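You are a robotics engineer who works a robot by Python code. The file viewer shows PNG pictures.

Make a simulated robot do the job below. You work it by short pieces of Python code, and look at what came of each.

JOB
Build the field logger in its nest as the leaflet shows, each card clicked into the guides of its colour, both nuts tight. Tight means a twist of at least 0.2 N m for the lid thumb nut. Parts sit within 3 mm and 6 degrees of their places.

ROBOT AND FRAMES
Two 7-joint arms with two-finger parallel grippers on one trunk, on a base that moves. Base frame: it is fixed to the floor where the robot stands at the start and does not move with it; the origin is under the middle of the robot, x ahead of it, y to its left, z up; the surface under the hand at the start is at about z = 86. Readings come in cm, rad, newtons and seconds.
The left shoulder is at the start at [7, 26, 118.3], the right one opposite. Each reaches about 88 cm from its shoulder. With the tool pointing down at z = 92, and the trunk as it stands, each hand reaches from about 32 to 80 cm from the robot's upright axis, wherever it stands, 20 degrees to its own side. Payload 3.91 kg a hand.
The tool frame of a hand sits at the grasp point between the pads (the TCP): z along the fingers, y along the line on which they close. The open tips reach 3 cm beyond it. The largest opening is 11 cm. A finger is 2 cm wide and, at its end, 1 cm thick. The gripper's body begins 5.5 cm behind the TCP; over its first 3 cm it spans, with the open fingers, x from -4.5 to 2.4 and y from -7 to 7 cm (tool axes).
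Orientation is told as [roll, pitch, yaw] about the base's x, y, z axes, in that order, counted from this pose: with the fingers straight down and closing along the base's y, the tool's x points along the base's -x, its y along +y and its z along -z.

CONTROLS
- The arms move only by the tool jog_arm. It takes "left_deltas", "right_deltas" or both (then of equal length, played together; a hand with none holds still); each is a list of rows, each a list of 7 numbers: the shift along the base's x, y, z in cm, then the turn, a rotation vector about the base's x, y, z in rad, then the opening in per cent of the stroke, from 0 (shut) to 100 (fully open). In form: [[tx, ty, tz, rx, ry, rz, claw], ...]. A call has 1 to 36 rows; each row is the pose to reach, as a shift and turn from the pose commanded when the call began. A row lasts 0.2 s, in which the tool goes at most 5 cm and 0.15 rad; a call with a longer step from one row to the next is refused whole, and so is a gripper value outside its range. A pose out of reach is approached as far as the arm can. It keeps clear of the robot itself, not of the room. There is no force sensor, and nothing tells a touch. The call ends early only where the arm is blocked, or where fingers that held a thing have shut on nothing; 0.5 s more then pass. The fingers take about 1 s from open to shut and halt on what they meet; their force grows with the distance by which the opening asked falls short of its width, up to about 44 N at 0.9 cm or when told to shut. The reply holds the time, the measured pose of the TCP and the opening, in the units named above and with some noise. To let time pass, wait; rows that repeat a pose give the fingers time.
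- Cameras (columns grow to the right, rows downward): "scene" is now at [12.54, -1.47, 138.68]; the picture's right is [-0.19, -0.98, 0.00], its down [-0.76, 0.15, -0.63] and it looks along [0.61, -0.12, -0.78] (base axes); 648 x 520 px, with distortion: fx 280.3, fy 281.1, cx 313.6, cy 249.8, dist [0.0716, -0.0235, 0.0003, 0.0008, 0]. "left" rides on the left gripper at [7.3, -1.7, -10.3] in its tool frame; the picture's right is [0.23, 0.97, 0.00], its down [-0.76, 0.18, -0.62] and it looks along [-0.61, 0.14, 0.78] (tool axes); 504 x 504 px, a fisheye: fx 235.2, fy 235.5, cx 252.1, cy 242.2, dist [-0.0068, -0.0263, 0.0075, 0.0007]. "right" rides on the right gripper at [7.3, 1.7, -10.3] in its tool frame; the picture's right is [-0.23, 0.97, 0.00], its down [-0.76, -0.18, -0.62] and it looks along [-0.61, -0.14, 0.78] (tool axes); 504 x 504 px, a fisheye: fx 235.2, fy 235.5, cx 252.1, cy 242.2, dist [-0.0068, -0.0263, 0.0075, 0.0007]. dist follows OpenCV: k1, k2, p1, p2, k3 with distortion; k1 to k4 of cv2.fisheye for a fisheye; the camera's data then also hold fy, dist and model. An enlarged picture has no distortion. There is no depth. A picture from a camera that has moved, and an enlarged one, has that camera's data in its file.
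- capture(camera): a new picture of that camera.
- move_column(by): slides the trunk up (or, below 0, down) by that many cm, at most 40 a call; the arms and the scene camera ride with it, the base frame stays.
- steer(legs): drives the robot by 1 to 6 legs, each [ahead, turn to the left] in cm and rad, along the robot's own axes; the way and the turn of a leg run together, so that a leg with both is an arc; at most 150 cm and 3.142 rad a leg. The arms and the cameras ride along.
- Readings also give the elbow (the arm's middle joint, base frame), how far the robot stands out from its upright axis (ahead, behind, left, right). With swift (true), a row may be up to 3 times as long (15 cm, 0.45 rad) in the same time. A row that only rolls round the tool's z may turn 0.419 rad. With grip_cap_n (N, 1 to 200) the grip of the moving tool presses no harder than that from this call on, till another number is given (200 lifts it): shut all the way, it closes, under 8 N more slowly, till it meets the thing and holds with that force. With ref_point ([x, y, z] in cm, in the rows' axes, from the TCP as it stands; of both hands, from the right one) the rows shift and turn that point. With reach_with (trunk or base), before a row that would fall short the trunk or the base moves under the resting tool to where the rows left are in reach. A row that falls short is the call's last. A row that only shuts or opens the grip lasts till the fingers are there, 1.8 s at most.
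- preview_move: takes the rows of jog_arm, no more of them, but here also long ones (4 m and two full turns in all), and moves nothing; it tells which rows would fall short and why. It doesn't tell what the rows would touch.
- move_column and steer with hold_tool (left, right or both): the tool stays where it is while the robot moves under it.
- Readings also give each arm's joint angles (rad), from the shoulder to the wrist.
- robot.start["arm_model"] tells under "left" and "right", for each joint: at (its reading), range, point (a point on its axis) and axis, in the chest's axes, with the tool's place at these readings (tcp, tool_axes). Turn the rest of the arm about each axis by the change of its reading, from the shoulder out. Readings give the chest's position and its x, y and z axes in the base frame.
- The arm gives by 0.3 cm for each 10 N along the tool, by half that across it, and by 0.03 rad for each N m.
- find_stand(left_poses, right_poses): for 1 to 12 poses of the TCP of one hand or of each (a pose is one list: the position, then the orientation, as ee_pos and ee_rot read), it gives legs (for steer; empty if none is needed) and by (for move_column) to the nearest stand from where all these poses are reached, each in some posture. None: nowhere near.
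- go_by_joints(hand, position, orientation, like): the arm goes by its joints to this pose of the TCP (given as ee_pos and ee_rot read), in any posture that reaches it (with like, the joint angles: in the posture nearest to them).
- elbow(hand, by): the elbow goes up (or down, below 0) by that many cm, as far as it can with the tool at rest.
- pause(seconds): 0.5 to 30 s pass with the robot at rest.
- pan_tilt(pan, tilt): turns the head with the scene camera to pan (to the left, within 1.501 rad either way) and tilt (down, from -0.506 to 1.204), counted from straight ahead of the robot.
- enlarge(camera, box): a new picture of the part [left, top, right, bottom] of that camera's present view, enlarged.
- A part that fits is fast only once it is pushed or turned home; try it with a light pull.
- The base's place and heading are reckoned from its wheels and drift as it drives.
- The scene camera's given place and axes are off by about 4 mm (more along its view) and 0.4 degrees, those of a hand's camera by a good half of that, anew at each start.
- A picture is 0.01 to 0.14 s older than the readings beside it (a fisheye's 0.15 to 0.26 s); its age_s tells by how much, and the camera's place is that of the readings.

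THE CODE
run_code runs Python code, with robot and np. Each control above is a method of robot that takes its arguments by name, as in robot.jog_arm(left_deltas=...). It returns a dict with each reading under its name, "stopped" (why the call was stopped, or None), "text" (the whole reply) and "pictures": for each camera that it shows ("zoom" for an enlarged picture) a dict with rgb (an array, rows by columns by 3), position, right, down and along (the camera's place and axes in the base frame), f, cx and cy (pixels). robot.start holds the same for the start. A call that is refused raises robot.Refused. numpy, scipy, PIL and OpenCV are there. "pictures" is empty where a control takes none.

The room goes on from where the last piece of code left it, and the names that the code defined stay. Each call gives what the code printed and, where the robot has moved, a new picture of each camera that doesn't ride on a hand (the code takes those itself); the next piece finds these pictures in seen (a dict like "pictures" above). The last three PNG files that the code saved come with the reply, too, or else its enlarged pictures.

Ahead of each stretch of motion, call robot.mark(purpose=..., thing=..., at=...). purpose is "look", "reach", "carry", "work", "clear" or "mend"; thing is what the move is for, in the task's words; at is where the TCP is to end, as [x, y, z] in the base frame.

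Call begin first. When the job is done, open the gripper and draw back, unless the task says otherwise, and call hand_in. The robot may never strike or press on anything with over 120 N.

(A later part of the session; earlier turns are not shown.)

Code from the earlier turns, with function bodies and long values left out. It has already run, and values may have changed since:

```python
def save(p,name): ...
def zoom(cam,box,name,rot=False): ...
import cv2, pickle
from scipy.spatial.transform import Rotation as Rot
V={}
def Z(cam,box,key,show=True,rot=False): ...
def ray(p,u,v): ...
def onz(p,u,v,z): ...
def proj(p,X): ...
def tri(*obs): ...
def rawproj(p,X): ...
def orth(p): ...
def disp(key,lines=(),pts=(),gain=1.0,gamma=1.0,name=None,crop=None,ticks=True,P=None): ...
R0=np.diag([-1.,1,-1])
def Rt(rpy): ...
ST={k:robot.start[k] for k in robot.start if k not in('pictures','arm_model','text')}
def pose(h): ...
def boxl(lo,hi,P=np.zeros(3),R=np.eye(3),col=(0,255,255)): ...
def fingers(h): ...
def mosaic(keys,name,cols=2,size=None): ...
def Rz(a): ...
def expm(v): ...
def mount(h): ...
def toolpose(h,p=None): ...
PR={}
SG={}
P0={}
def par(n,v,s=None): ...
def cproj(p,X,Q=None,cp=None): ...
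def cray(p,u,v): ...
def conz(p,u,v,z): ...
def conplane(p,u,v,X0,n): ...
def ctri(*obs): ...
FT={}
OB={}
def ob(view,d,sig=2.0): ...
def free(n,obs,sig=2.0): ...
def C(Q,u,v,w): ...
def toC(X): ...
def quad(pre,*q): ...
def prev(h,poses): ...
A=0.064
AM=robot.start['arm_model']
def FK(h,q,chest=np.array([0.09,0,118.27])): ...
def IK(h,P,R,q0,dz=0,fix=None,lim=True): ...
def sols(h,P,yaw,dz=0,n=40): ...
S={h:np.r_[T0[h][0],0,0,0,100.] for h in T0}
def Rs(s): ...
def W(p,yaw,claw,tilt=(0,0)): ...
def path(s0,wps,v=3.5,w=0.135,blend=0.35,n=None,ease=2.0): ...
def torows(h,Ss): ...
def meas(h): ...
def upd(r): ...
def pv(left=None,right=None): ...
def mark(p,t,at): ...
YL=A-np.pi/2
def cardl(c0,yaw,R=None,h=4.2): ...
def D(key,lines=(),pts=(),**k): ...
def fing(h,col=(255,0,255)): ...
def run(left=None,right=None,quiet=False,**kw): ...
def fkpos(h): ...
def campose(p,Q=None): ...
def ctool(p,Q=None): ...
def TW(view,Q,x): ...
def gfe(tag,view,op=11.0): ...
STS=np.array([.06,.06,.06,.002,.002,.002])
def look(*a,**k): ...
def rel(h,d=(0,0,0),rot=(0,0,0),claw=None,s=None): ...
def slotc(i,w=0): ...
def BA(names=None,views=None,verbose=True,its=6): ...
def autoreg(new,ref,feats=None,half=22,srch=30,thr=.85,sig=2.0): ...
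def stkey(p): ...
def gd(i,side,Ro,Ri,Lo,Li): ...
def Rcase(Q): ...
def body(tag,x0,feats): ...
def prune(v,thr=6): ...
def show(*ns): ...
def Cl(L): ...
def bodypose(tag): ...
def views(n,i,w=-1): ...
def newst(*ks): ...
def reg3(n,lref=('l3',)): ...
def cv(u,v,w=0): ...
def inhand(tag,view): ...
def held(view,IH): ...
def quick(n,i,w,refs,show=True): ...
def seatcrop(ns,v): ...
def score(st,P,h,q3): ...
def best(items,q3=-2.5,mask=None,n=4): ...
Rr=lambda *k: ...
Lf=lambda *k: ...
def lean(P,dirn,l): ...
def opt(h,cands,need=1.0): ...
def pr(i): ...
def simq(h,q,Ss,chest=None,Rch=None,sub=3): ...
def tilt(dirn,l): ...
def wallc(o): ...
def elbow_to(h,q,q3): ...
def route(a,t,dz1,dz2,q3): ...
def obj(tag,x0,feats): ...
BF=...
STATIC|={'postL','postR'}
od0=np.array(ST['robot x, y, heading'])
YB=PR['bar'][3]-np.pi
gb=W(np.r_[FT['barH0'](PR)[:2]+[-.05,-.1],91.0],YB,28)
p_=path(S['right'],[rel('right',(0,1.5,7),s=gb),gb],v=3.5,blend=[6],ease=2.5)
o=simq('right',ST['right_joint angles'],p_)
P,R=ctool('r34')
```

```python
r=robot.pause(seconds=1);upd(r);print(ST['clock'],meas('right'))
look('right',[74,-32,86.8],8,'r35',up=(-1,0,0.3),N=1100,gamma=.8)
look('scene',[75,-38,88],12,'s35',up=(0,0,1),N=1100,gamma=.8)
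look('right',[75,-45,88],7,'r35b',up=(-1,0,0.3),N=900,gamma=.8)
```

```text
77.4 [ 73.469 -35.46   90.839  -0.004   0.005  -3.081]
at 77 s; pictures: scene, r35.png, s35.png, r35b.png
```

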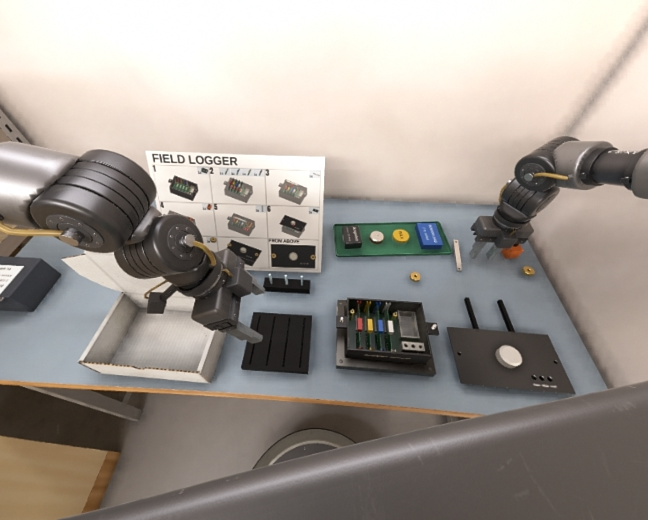

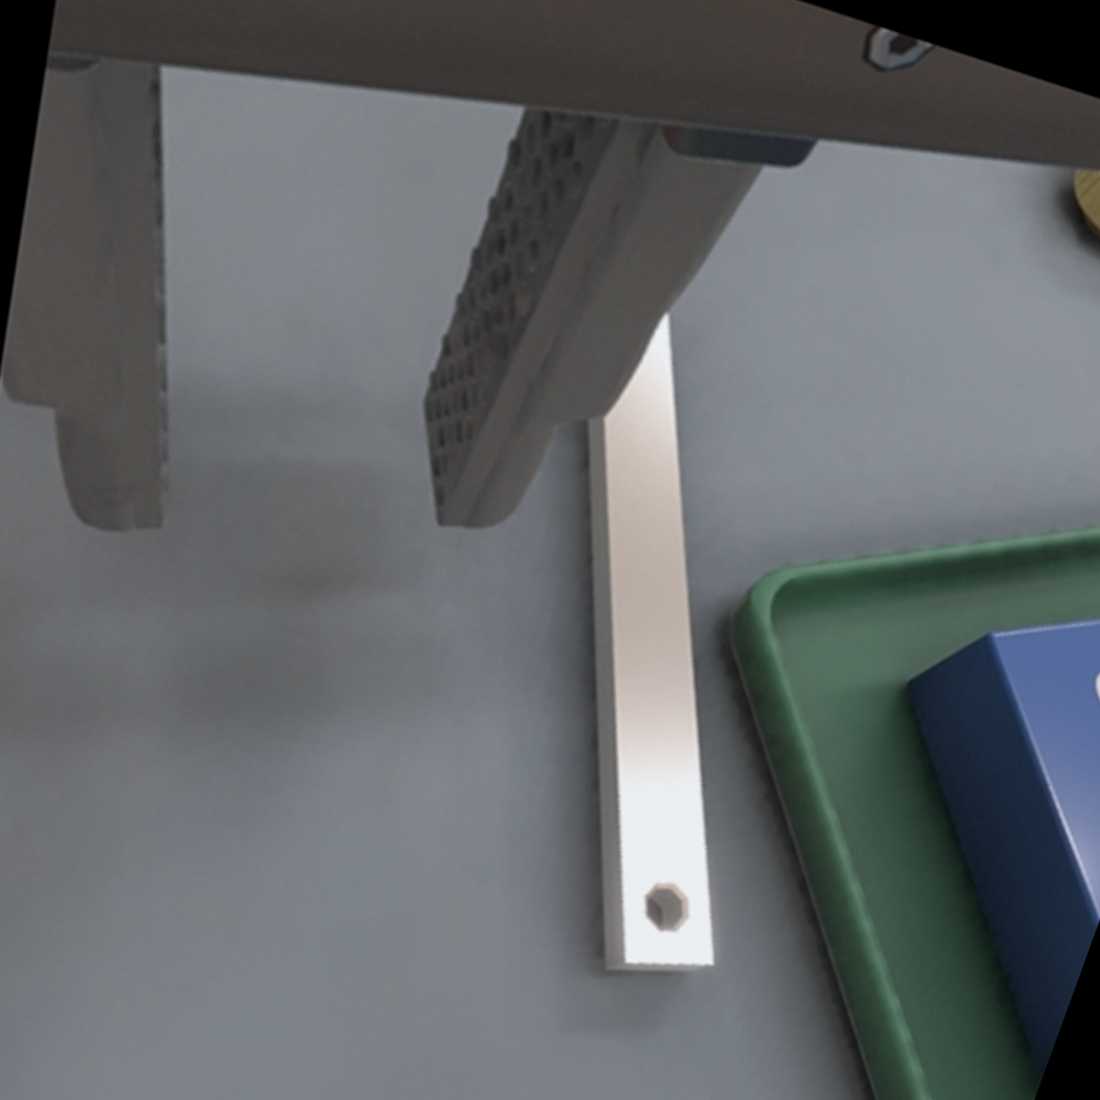

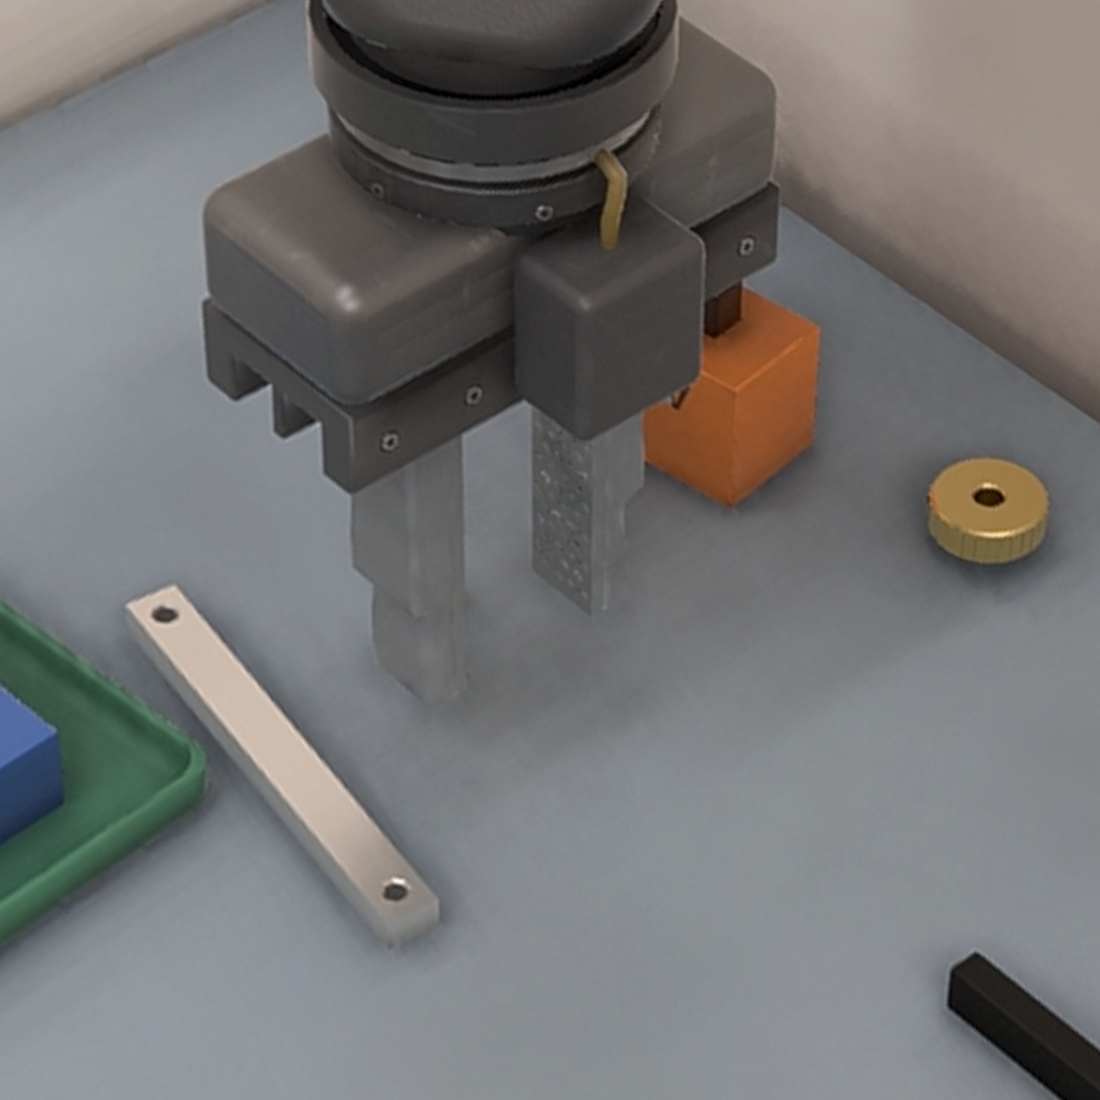

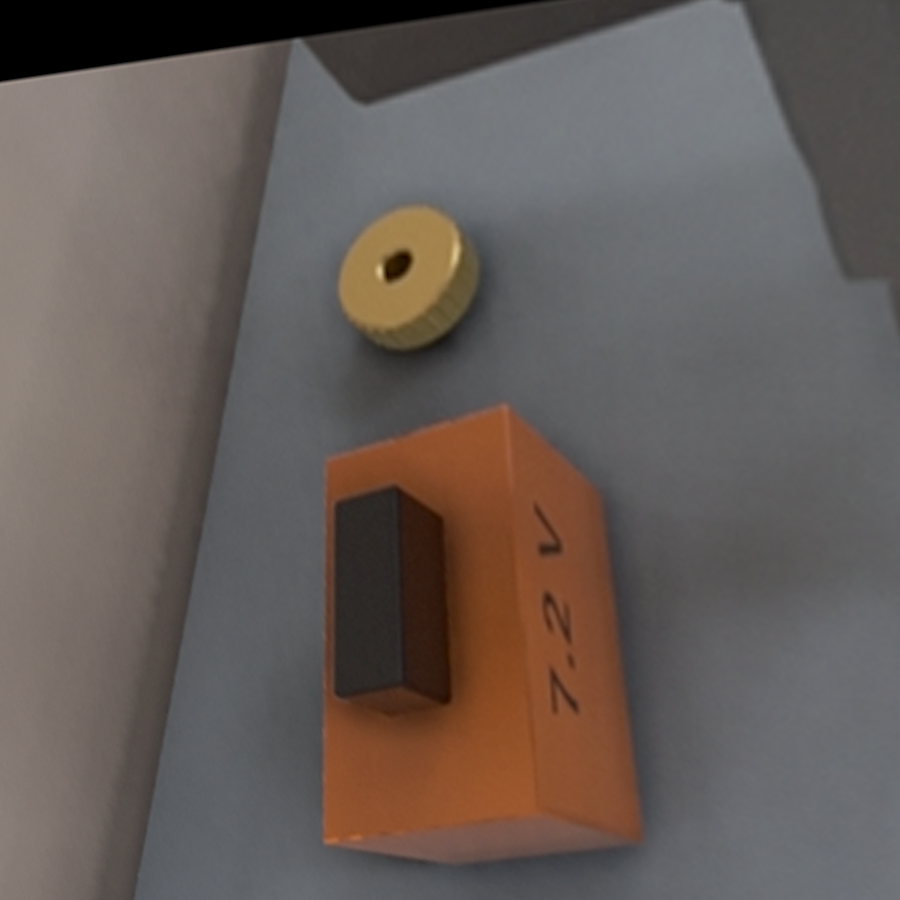

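```python
for k in[k for k in OB if k[1].startswith('bar2')]:del OB[k]
newst('s35');V['r35']['sk']=V['r35b']['sk']='st_r35'
for k in('s35','r35'):par('st_'+k,np.zeros(6),STS*[3,3,1.5,1.5,1.5,2.5])
P0['st_s35']=PR['st_s33'].copy();SG['st_s35']=STS*.7
PR['bar2']=np.array([74.5,-31,86.8,.18])
ob('r35',{'bar2H1':(667,907),'bar2BR':(624,963),'bar2BL':(714,964)})
autoreg('r35b','r34b',feats=set(FT))
ob('s35',{'bar2H0':(396,889),'bar2H1':(164,614),'bar2BL':(125,604),'bar2BR':(174,584),'nutB':(989,496),'batFLt':(735,388),'batFRt':(820,327),'batFLb':(731,507)})
BA(['st','bar2'],['r35','r35b','s35'],its=15);show('bar2','st_r35','st_s35');P,R=ctool('r35');e3=Rot.from_matrix(R@R0.T).as_euler('zyx');print(P,e3,FT['bar2H0'](PR),'true-cmd',P-S['right'][:3])
OFF=P-S['right'][:3]
def simq(h,q,Ss,chest=None,Rch=None,q3=-2.15):
    chest=np.array(ST['chest position'] if chest is None else chest,float);Rch=np.array(ST['chest axes']).T if Rch is None else Rch
    q=np.array(q,float);rg=np.array(AM[h]['range']);rg[2,0]=q3;out=[];q[2]=max(q[2],q3)
    for s in Ss:
        P=Rch.T@(s[:3]-chest);R=Rch.T@Rs(s)@R0
        for it in range(40):
            p,r_,pts_,axs=FK(h,q,np.zeros(3));e=np.r_[(P-p)/30,cv2.Rodrigues(R@r_.T)[0].ravel()]
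            if np.linalg.norm(e)<5e-4:break
            J=np.r_[np.cross(axs,p-pts_).T/30,axs.T]
            for k in range(3):
                d_=J.T@np.linalg.solve(J@J.T+1e-5*np.eye(6),e);d_*=min(1,.06/abs(d_).max())
                bad=((q+d_<rg[:,0])&(d_<0))|((q+d_>rg[:,1])&(d_>0))
                if not bad.any():break
                J[:,bad]=0
            q=np.clip(q+d_,rg[:,0],rg[:,1])
        out.append(np.r_[q,chest+Rch@pts_[3],Rch@axs[3],np.linalg.norm(e)])
    return np.array(out)
def chk(p_,**k):
    o=simq('right',ST['right_joint angles'],p_,**k);print('n',len(p_),'wall %.1f'%wallc(o).min(),'q',np.round(o[-1,:7],2),'q2min %.2f q4 %.2f..%.2f q5min %.2f err %.3f'%(o[:,1].min(),o[:,3].min(),o[:,3].max(),o[:,4].min(),o[:,-1].max()));return wallc(o).min()
gb=W(np.r_[FT['bar2H0'](PR)[:2],PR['bar2'][2]-.8+3.2]-OFF,PR['bar2'][3]-np.pi-.008,28)
for l,d in((0,0),(.15,0),(.25,0),(.35,0)):
    g=gb.copy();g[3:5]=tilt(PR['bar2'][3],l);chk(path(S['right'],[g]))
g=gb.copy();g[:2]=PR['bar2'][:2];chk(path(S['right'],[g]))
chk(path(S['right'],[gb]),chest=np.array(ST['chest position'])+[0,0,10])
look('scene',[54,-46,129],14,'a',up=(0,0,1));save(robot.capture(camera='right')['pictures']['right'],'b.png');save(robot.capture(camera='left')['pictures']['left'],'c.png')
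```

```text
auto r35b 9 / 9
r35 3 rms 0.9 []; r35b 9 rms 2.4 []; s35 8 rms 1.6 []; 
bar2 [74.3585, -30.0819, 86.7795, -0.0744] +- [0.034, 0.034, 0.026, 0.005]
st_r35 [0.0317, 0.171, 0.0639, 0.0015, -0.0015, 0.0001] +- [0.022, 0.022, 0.033, 0.003, 0.002, 0.003]
st_s35 [0.0678, 0.0784, -0.077, -0.0007, 0.0009, 0.0037] +- [0.041, 0.04, 0.041, 0.001, 0.001, 0.001]
[ 73.501 -35.288  90.903] [-3.081  0.003 -0.002] [ 69.508 -29.721  86.78 ] true-cmd [ 0.09   0.361 -0.097]
n 5 wall 2.6 q [ 1.54  0.99 -2.1   1.51 -1.02  0.01 -0.64] q2min 0.99 q4 1.30..1.51 q5min -1.02 err 0.000
n 5 wall 3.0 q [ 1.53  0.91 -2.11  1.35 -1.11  0.21 -0.71] q2min 0.91 q4 1.29..1.35 q5min -1.11 err 0.000
n 5 wall 3.1 q [ 1.52  0.85 -2.13  1.21 -1.17  0.34 -0.79] q2min 0.85 q4 1.21..1.28 q5min -1.17 err 0.000
n 5 wall 3.3 q [ 1.49  0.76 -2.15  1.04 -1.26  0.48 -0.9 ] q2min 0.76 q4 1.04..1.27 q5min -1.26 err 0.000
n 4 wall 3.2 q [ 1.53  0.88 -2.1   1.26 -1.02  0.14 -0.74] q2min 0.88 q4 1.26..1.28 q5min -1.02 err 0.000
n 5 wall 5.9 q [ 1.29  0.88 -2.08  1.28 -0.83  0.02 -0.71] q2min 0.87 q4 1.08..1.28 q5min -0.83 err 0.000
at 77 s; pictures: a.png, b.png, c.png
```

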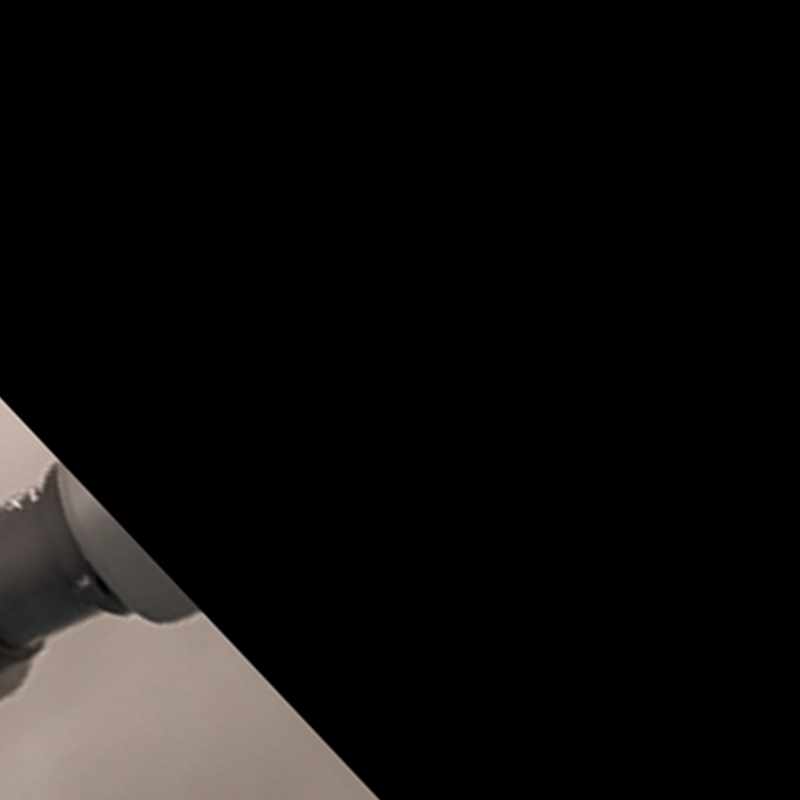

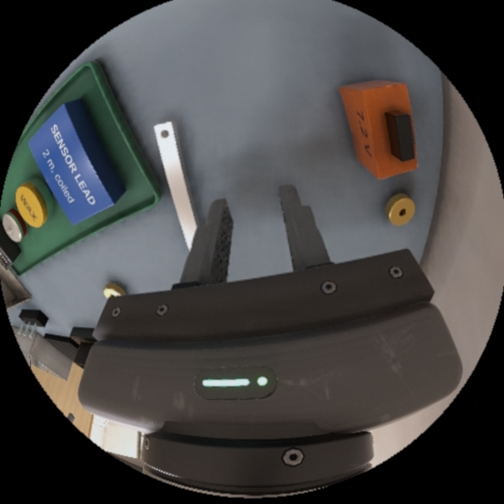

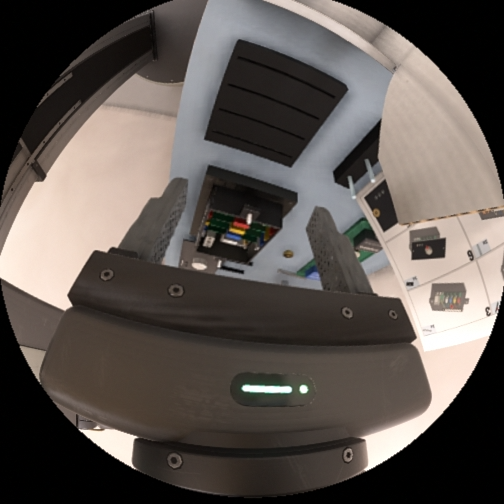

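```python
PB=C(PR,PR['post'][0],PR['post'][2],0);yb=PR['bat'][3]
seq=[[rel('right',(0,0,2.5),s=gb),gb],[rel('right',(0,0,4),s=gb),W((67,-16,100),-2.6,0),W([*PB[:2],100.5],YL,0),W([*PB[:2],94.4],YL,0)]]
for l in(.2,):
    tb=tilt(yb+np.pi/2,l);tb2=tilt(A+np.pi/2,l)
    seq+=[[W([*PB[:2],101],YL,0),W((70,-18,101),YL,0),W((78,-43.3,97),yb-np.pi/2,0,tb),W((78,-43.3,92.8),yb-np.pi/2,0,tb)],[W((78,-42,97),yb-np.pi/2,0,tb),W((70,-20,102),YL,0,tb2),W((50.1,-13.4,102),YL,0,tb2),W((50.1,-13.4,94),YL,0,tb2)]]
for dz in(0,10):
    s=S['right'];q=ST['right_joint angles'];print(dz)
    for wp in seq:
        p_=path(s,wp);o=simq('right',q,p_,chest=np.array(ST['chest position'])+[0,0,dz]);q=o[-1,:7];s=p_[-1]
        print('  wall %.1f'%wallc(o).min(),'end %.1f'%wallc(o)[-1],'q',np.round(q,2),'q4 %.2f..%.2f q5min %.2f err %.3f'%(o[:,3].min(),o[:,3].max(),o[:,4].min(),o[:,-1].max()))
    pv(right=[rel('right',(0,0,-dz),s=w) for wp in seq for w in wp])
```

```text
0
  wall 2.3 end 2.8 q [ 1.54  0.99 -2.1   1.51 -1.02  0.01 -0.64] q4 1.32..1.53 q5min -1.07 err 0.000
  wall 2.2 end 14.7 q [ 1.63  0.64 -2.09  2.28 -1.17 -0.27 -1.31] q4 1.53..2.34 q5min -1.21 err 0.000
  wall 4.0 end 5.1 q [ 1.56  0.92 -2.15  0.96 -1.12  0.12 -2.92] q4 0.96..2.34 q5min -1.24 err 0.000
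  wall 4.4 end 17.8 q [ 1.55  0.56 -2.02  2.29 -1.42 -0.23 -1.15] q4 0.98..2.39 q5min -1.47 err 0.000
every row is in reach
10
  wall 5.1 end 6.0 q [ 1.3   0.88 -2.09  1.28 -0.82  0.02 -0.71] q4 1.09..1.31 q5min -0.86 err 0.000
  wall 4.9 end 15.6 q [ 1.4   0.61 -2.15  2.05 -1.01 -0.43 -1.52] q4 1.31..2.15 q5min -1.07 err 0.000
  wall 6.3 end 9.4 q [ 1.29  0.78 -2.15  0.68 -0.92  0.23 -2.93] q4 0.68..2.16 q5min -1.10 err 0.000
  wall 6.8 end 17.3 q [ 1.27  0.56 -1.98  2.03 -1.37 -0.45 -1.36] q4 0.72..2.19 q5min -1.47 err 0.000
every row is in reach
at 77 s; pictures: scene
```

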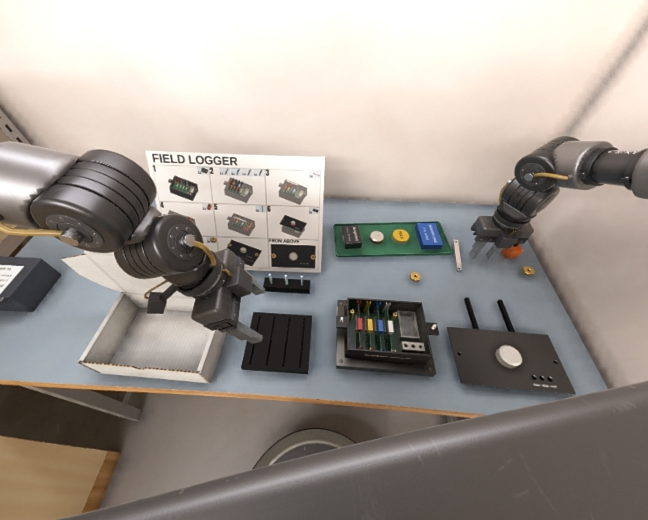

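```python
mark('reach','hold-down bar',gb)
r=robot.move_column(by=10,hold_tool='both');upd(r);print(r['stopped'],ST['chest position'],meas('left'),meas('right'),ST['right_joint angles'],ST['right_elbow'])
g1=rel('right',(0,0,.35),s=gb)
p_=path(S['right'],[rel('right',(0,0,2.4),s=gb),g1],v=1.8,blend=[1.2],ease=2)
assert chk(p_)>3
r=run(right=np.r_[p_,[g1]])
look('right',[73.5,-30,86.8],7.5,'r36',up=(-1,0,0.3),N=1100,gamma=.8)
look('scene',[72,-30,87],7,'s36',up=(0,0,1),N=900,gamma=.8)
look('left',[70,-30,87.5],5,'l36',up=(0,0,1),N=900,gamma=.8)
```

```text
None [7.83, 1.25, 140.12] [ 41.388  17.649 105.875  -0.409  -0.077  -1.375] [ 73.473 -35.476  90.777  -0.003   0.004  -3.082] [1.358, 0.867, -2.201, 1.07, -0.798, 0.222, -0.97] [55.23, -39.3, 132.62]
n 7 wall 5.0 q [ 1.31  0.89 -2.08  1.3  -0.84  0.02 -0.71] q2min 0.88 q4 1.09..1.34 q5min -0.87 err 0.000
right t=81.4 n 8 at [ 69.341 -29.982  89.534  -0.004   0.003  -3.217] err [-0.077  0.1   -0.092 -0.004  0.003  0.007] rd [69.2, -30.07, 89.41] fk [ 69.187 -29.981  89.52 ] open 3.33 
   q [1.318, 0.881, -2.112, 1.304, -0.826, 0.023, -0.702] elb [54.95, -39.72, 132.15] out [57.3, 28.4, 44.2, 61.3] chest [7.79, 1.25, 140.12]
at 81 s; pictures: scene, r36.png, s36.png, l36.png
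```

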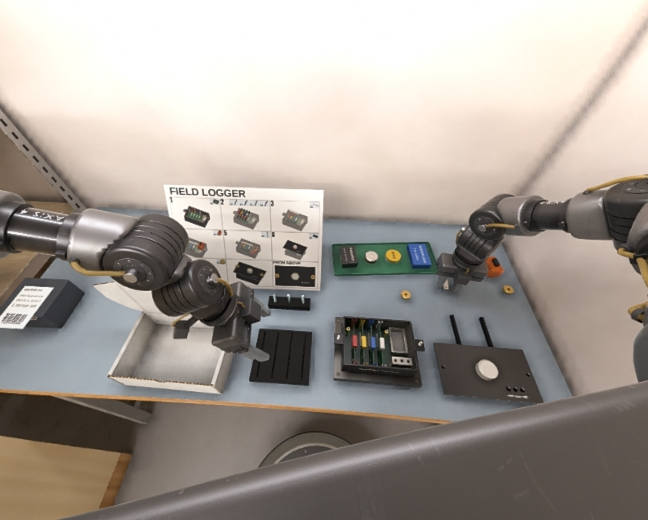

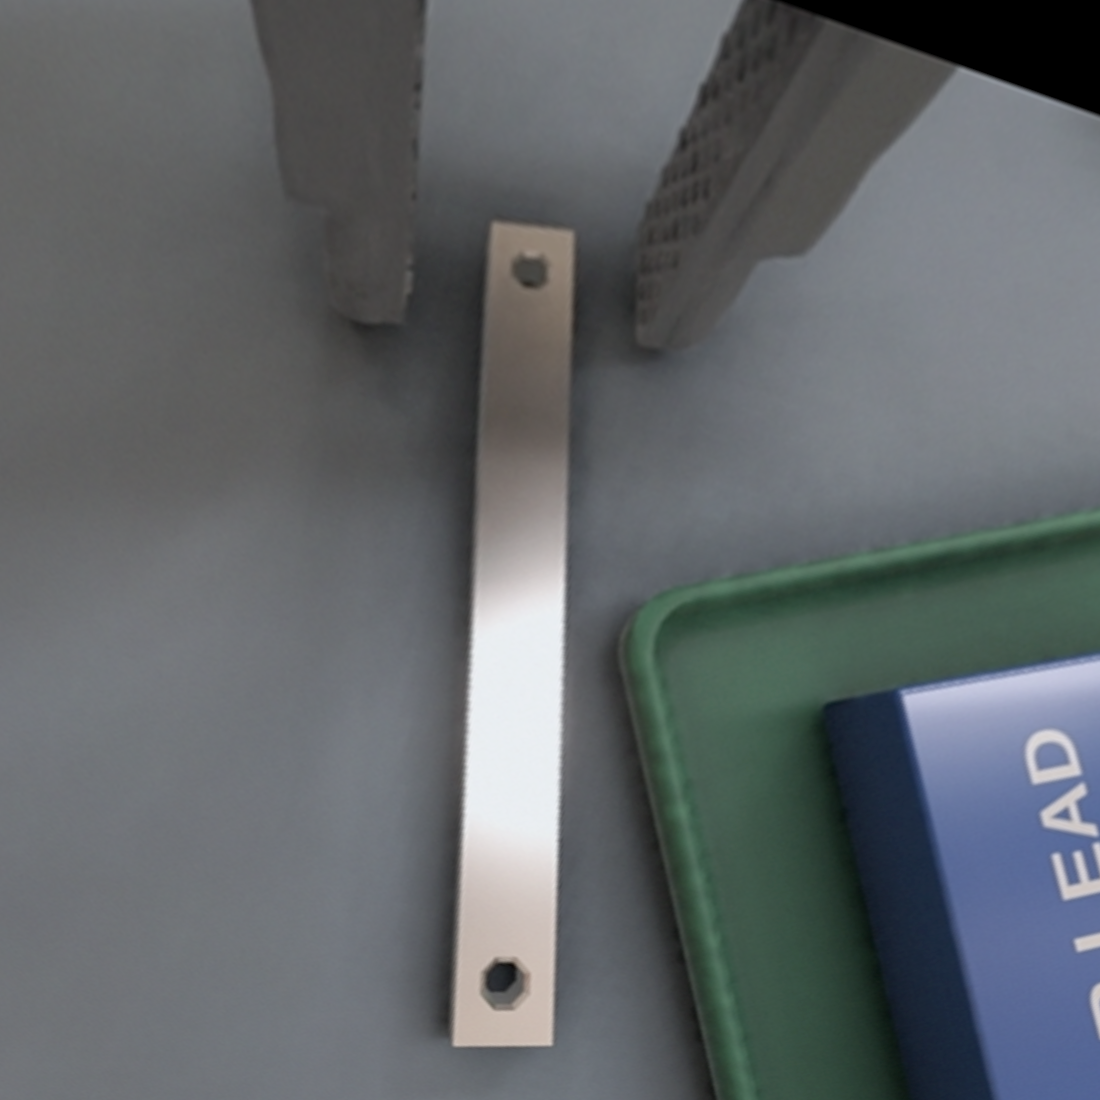

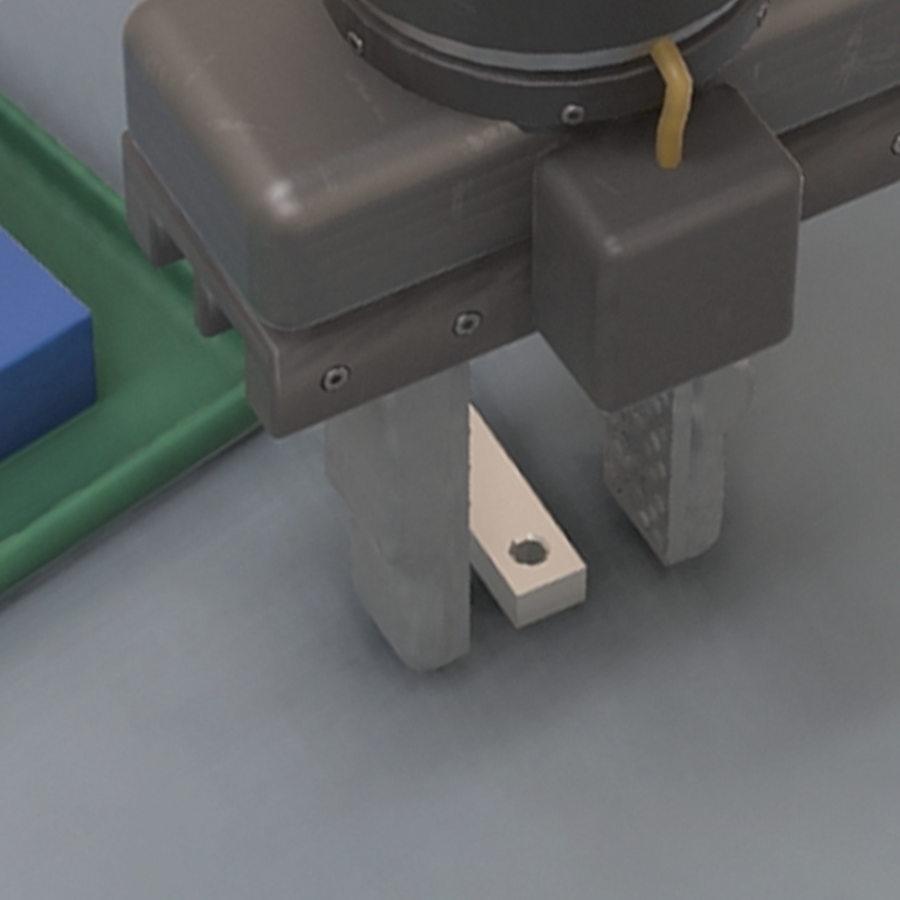

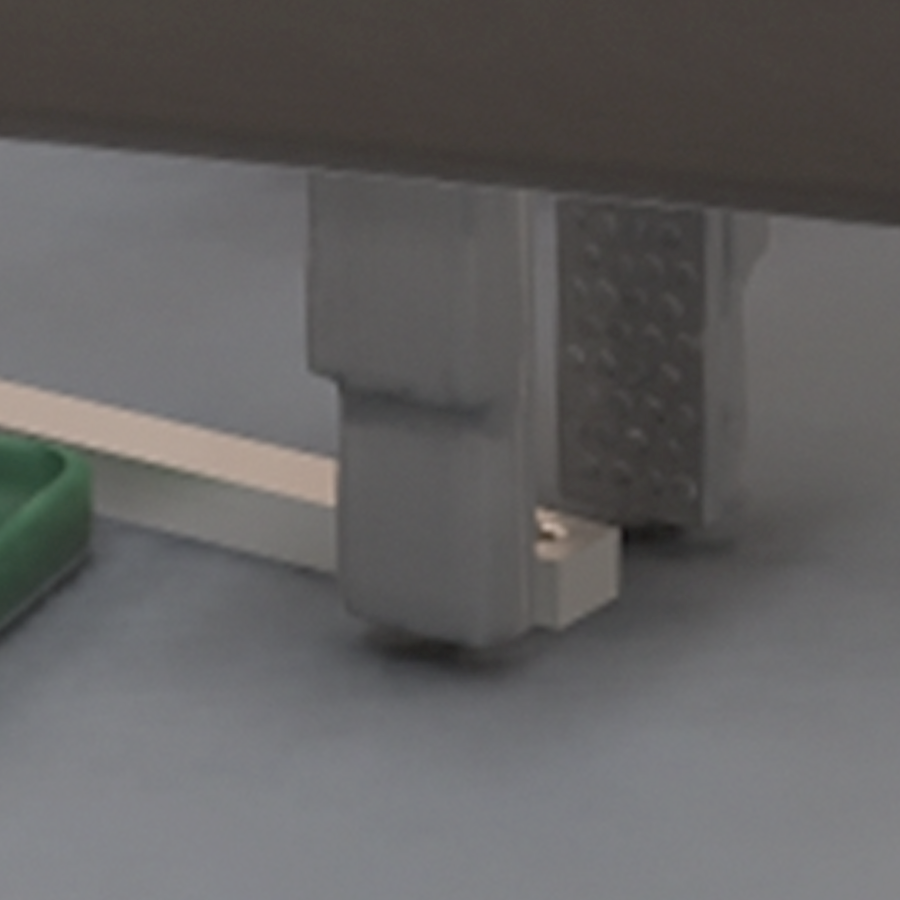

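```python
def rst(k,sg=(3,3,1.5,1.5,1.5,2.5),m=None):
    V[k]['sk']='st_'+k;par('st_'+k,np.zeros(6) if m is None else m,STS*sg)
rst('r36',m=[.05,.15,0,0,0,0]);ob('r36',{'bar2H0':(530,269),'bar2H1':(505,983),'bar2FR':(492,222),'bar2FL':(575,231),'bar2BR':(453,1045),'bar2BL':(553,1045)});BA(['st'],['r36'])
P,R=ctool('r36');e=FT['bar2H0'](PR)+[.05,0,-.8+3.15]-P;ey=PR['bar2'][3]-np.arctan2(R[1,0],R[0,0]);print(P,e,ey)
assert abs(e).max()<.7
g=rel('right',e,(0,0,ey*.7),claw=20)
r=run(right=[rel('right',e*.6,claw=24),g,g,rel('right',s=g,claw=0)])
assert .9<ST['right_opening']<1.4
hv=W(PB+[-.08,-.25,3.15+1.1],YL-.003,0)
wp=[rel('right',(0,0,5)),W((66,-19,98),-2.7,0),rel('right',(1,0,2.2),(0,0,-.05),s=hv),hv]
p_=path(S['right'],wp,v=2.5,w=.12,blend=[2,4,1.5],ease=3);assert chk(p_)>3
mark('carry','hold-down bar',rel('right',(0,0,-2.65),s=hv))
r=run(right=np.r_[p_,[hv]])
look('right',C(PR,2,2.2,0),8,'r37',up=(0,-1,0.3),N=1100,gamma=.7)
look('scene',C(PR,0,0,-1),11,'s37',up=(1,0,0),N=1100,gamma=.6)
look('left',C(PR,0,0,0),9,'l37',up=(0,0,1),N=1100,gamma=.7)
```

```text
r36 6 rms 1.3 []; 
[ 69.446 -29.772  89.484] [ 0.112  0.051 -0.354] -0.002161738871870808
right t=82.6 n 4 at [ 69.594 -29.878  89.002  -0.004   0.004  -3.223] err [ 0.063  0.153 -0.27  -0.004  0.004  0.002] rd [69.42, -29.96, 89.1] fk [ 69.383 -29.968  89.211] open 1.12 
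   q [1.309, 0.873, -2.108, 1.286, -0.824, 0.028, -0.696] elb [55.11, -39.19, 131.61] out [57.5, 28.4, 44.2, 61.0] chest [7.81, 1.25, 140.12]
n 20 wall 4.6 q [ 1.46  0.62 -2.15  2.13 -1.05 -0.4  -1.45] q2min 0.62 q4 1.30..2.15 q5min -1.06 err 0.000
right t=87.0 n 21 at [ 51.153 -10.739  96.76   -0.005   0.001  -1.51 ] err [ 0.17   0.291 -0.233 -0.005  0.001  0.   ] rd [51.07, -10.83, 96.84] fk [ 50.968 -10.936  96.921] open 1.12 
   q [1.463, 0.606, -2.159, 2.122, -1.045, -0.4, -1.449] elb [58.83, -29.36, 134.9] out [50.1, 28.4, 44.2, 53.3] chest [7.79, 1.23, 140.32]
at 87 s; pictures: scene, r37.png, s37.png, l37.png
```

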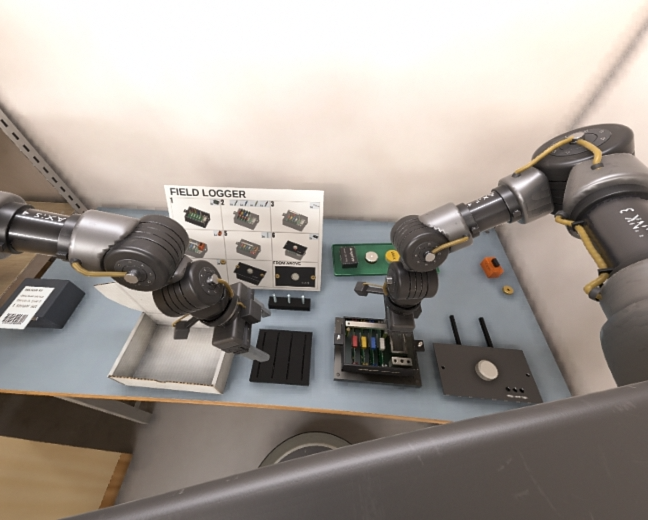

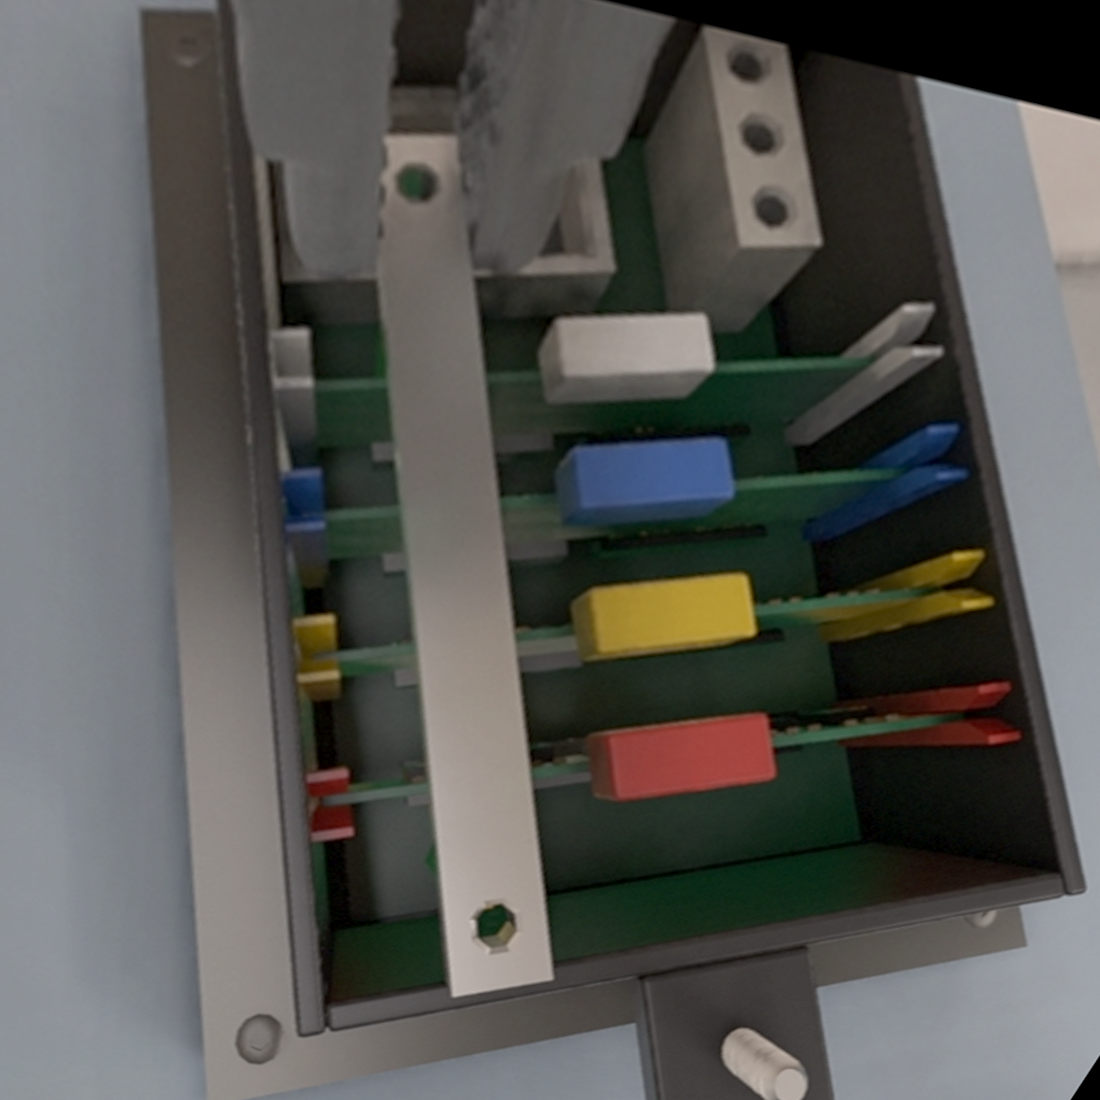

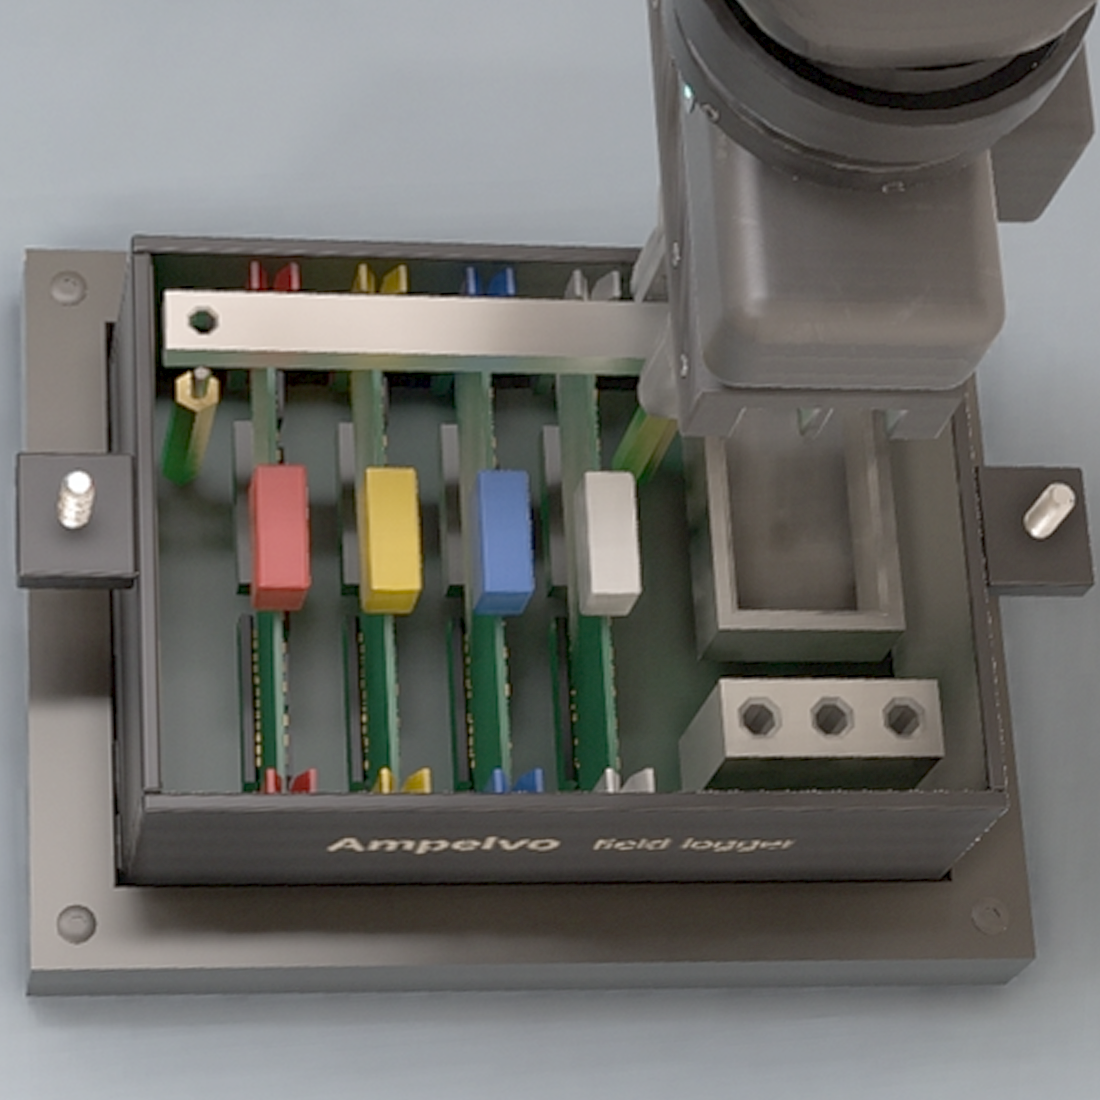

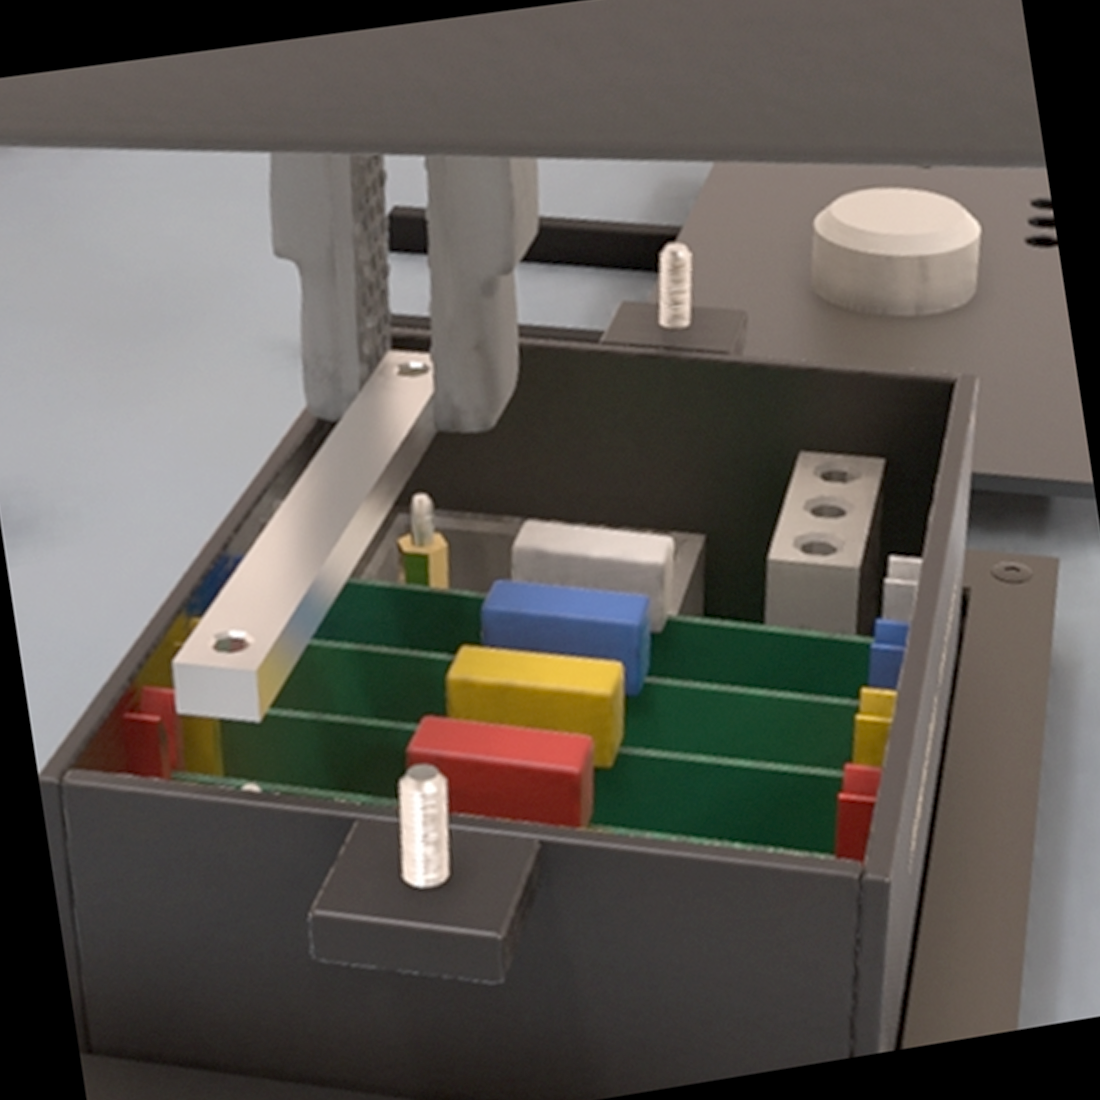

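```python
rst('r37',m=[.05,.15,0,0,0,0]);rst('s37',m=PR['st_s33']);rst('l37',m=PR['st_l33'])
ob('r37',{'cBL':(299,1036),'cFL':(1086,892),'studL':(790,1084),'h0':(773,208),'h1':(760,134),'h2':(748,66),'pbBL':(740,246),'pbFL':(822,243),**gd(0,'B',(307,774),(349,770),(312,838),(355,834)),**gd(1,'B',(293,619),(335,617),(299,698),(341,696)),**gd(2,'B',(281,472),(321,470),(286,526),(326,525)),**gd(3,'B',(272,331),(310,330),(275,381),(313,380)),**gd(0,'F',(1011,687),(979,690),(1020,735),(988,739)),**gd(1,'F',(985,553),(953,555),(993,602),(962,604)),**gd(2,'F',(959,428),(928,429),(967,474),(937,476)),**gd(3,'F',(935,307),(905,308),(943,351),(913,352))})
CASEF=[f for f in STATIC if f[:2] not in('nF','nB')]
autoreg('s37','s33',CASEF);prune('s37');autoreg('l37','l32',CASEF);prune('l37',8)
BB={'HL':lambda Q:[0,4.85,0],'HR':lambda Q:[0,-4.85,0],'HLb':lambda Q:[0,4.85,-.8],'HRb':lambda Q:[0,-4.85,-.8],'Bt':lambda Q:[.63,5.56,0],'Ft':lambda Q:[-.63,5.56,0],'Bb':lambda Q:[.63,5.56,-.8],'Fb':lambda Q:[-.63,5.56,-.8]}
body('b37',[3.3,2.25,1.8,0,0,0],BB)
ob('r37',{'b37HL':(495,927),'b37HR':(417,182),'b37Bt':(452,997),'b37Ft':(554,981)});ob('l37',{'b37HL':(231,642),'b37HR':(414,368),'b37Bt':(172,660),'b37Ft':(256,668),'b37Bb':(178,712),'b37Fb':(261,720)});ob('s37',{'b37HL':(203,320),'b37Bt':(164,290),'b37Ft':(165,349)})
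vs=['r37','s37','l37'];BA(['st','b37'],vs,its=15);prune('r37',7);BA(['st','b37'],vs,its=15);show('b37',*['st_'+k for k in vs])
print(toC(FT['b37HLb'](PR)),toC(FT['b37HRb'](PR)),PR['post'],'true-cmd',ctool('r37')[0]-S['right'][:3],toC(ctool('r37')[0]))
```

```text
auto s37 14 / 22
auto l37 12 / 13
r37 44 rms 5.0 [('go1BL', [-0.2, -20.5]), ('gi1BL', [-2.1, -22.9]), ('b37HR', [2.2, 4.4])]; s37 17 rms 2.7 [('cBL', [-3.4, 3.5]), ('studL', [-2.5, 4.3])]; l37 18 rms 2.2 []; 
r37 42 rms 1.8 [('b37HR', [2.3, 4.3])]; s37 17 rms 2.6 [('cBL', [-3.3, 3.5]), ('studL', [-2.4, 4.2])]; l37 18 rms 2.2 []; 
b37 [3.4132, 2.3573, 1.8465, -0.0062, 0.0315, -0.004] +- [0.016, 0.013, 0.025, 0.004, 0.02, 0.003]
st_r37 [0.0194, 0.0811, 0.2609, 0.0001, 0.0021, -0.0009] +- [0.012, 0.013, 0.02, 0.002, 0.002, 0.001]
st_s37 [0.0605, 0.1209, -0.0564, 0.0012, -0.0002, -0.0] +- [0.13, 0.128, 0.074, 0.002, 0.002, 0.001]
st_l37 [0.1026, 0.1483, 0.0141, -0.0017, 0.0037, 0.0038] +- [0.052, 0.06, 0.057, 0.001, 0.002, 0.001]
[3.407 7.202 1.017] [ 3.369 -2.497  1.077] [ 3.299  7.088 -2.596 -0.683] true-cmd [0.19  0.372 0.028] [ 3.417 -2.481  4.278]
at 87 s; pictures: none, as the robot has not moved
```

```python
IH=inhand('b37','r37')
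def rq(n,X,refs,half=8,up=(0,-1,.3),show=False,feats=None,gamma=.7):
    k='r%d'%n;look('right',X,half,k,up=up,N=1100,gamma=gamma,show=show);rst(k,m=[.03,.1,.1,0,0,0])
    for ref in refs:autoreg(k,ref,feats=feats or CASEF,half=18,thr=.8)
    prune(k,9);BA(['st'],[k],its=15);x=held(k,IH);print('held',x,'true-cmd',ctool(k)[0]-S['right'][:3]);return x
def ends(x,L=4.85,h=.8):return [x[:3]+expm(x[3:])@[0,s*L,-h] for s in(1,-1)]
g=rel('right',cv(-.075,-.1,-1.4),(.003,0,.004))
r=run(right=[S['right']*.6+g*.4,S['right']*.2+g*.8,g,g]);x=rq(38,C(PR,2,2.2,-.5),['r37'],show=True);print(ends(x))
look('left',C(PR,2,2,0),6,'l38',up=(0,0,1),N=900,gamma=.7)
```

```text
right t=88.1 n 4 at [ 51.07  -11.01   95.541  -0.005   0.001  -1.502] err [ 0.156  0.125 -0.052 -0.008  0.001  0.004] rd [51.03, -11.02, 95.56] fk [ 50.953 -11.04   95.6  ] open 1.12 
   q [1.431, 0.607, -2.162, 2.091, -1.023, -0.417, -1.491] elb [59.22, -29.64, 134.12] out [50.1, 28.4, 44.2, 53.3] chest [7.79, 1.21, 140.31]
auto r38 34 / 34
r38 34 rms 2.1 [('gi0BL', [-2.0, -4.5])]; 
held [ 3.267  2.288  0.459 -0.004  0.031  0.007] true-cmd [0.17  0.396 0.029]
[array([ 3.207,  7.134, -0.36 ]), array([ 3.278, -2.565, -0.322])]
at 88 s; pictures: scene, r38.png, l38.png
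```

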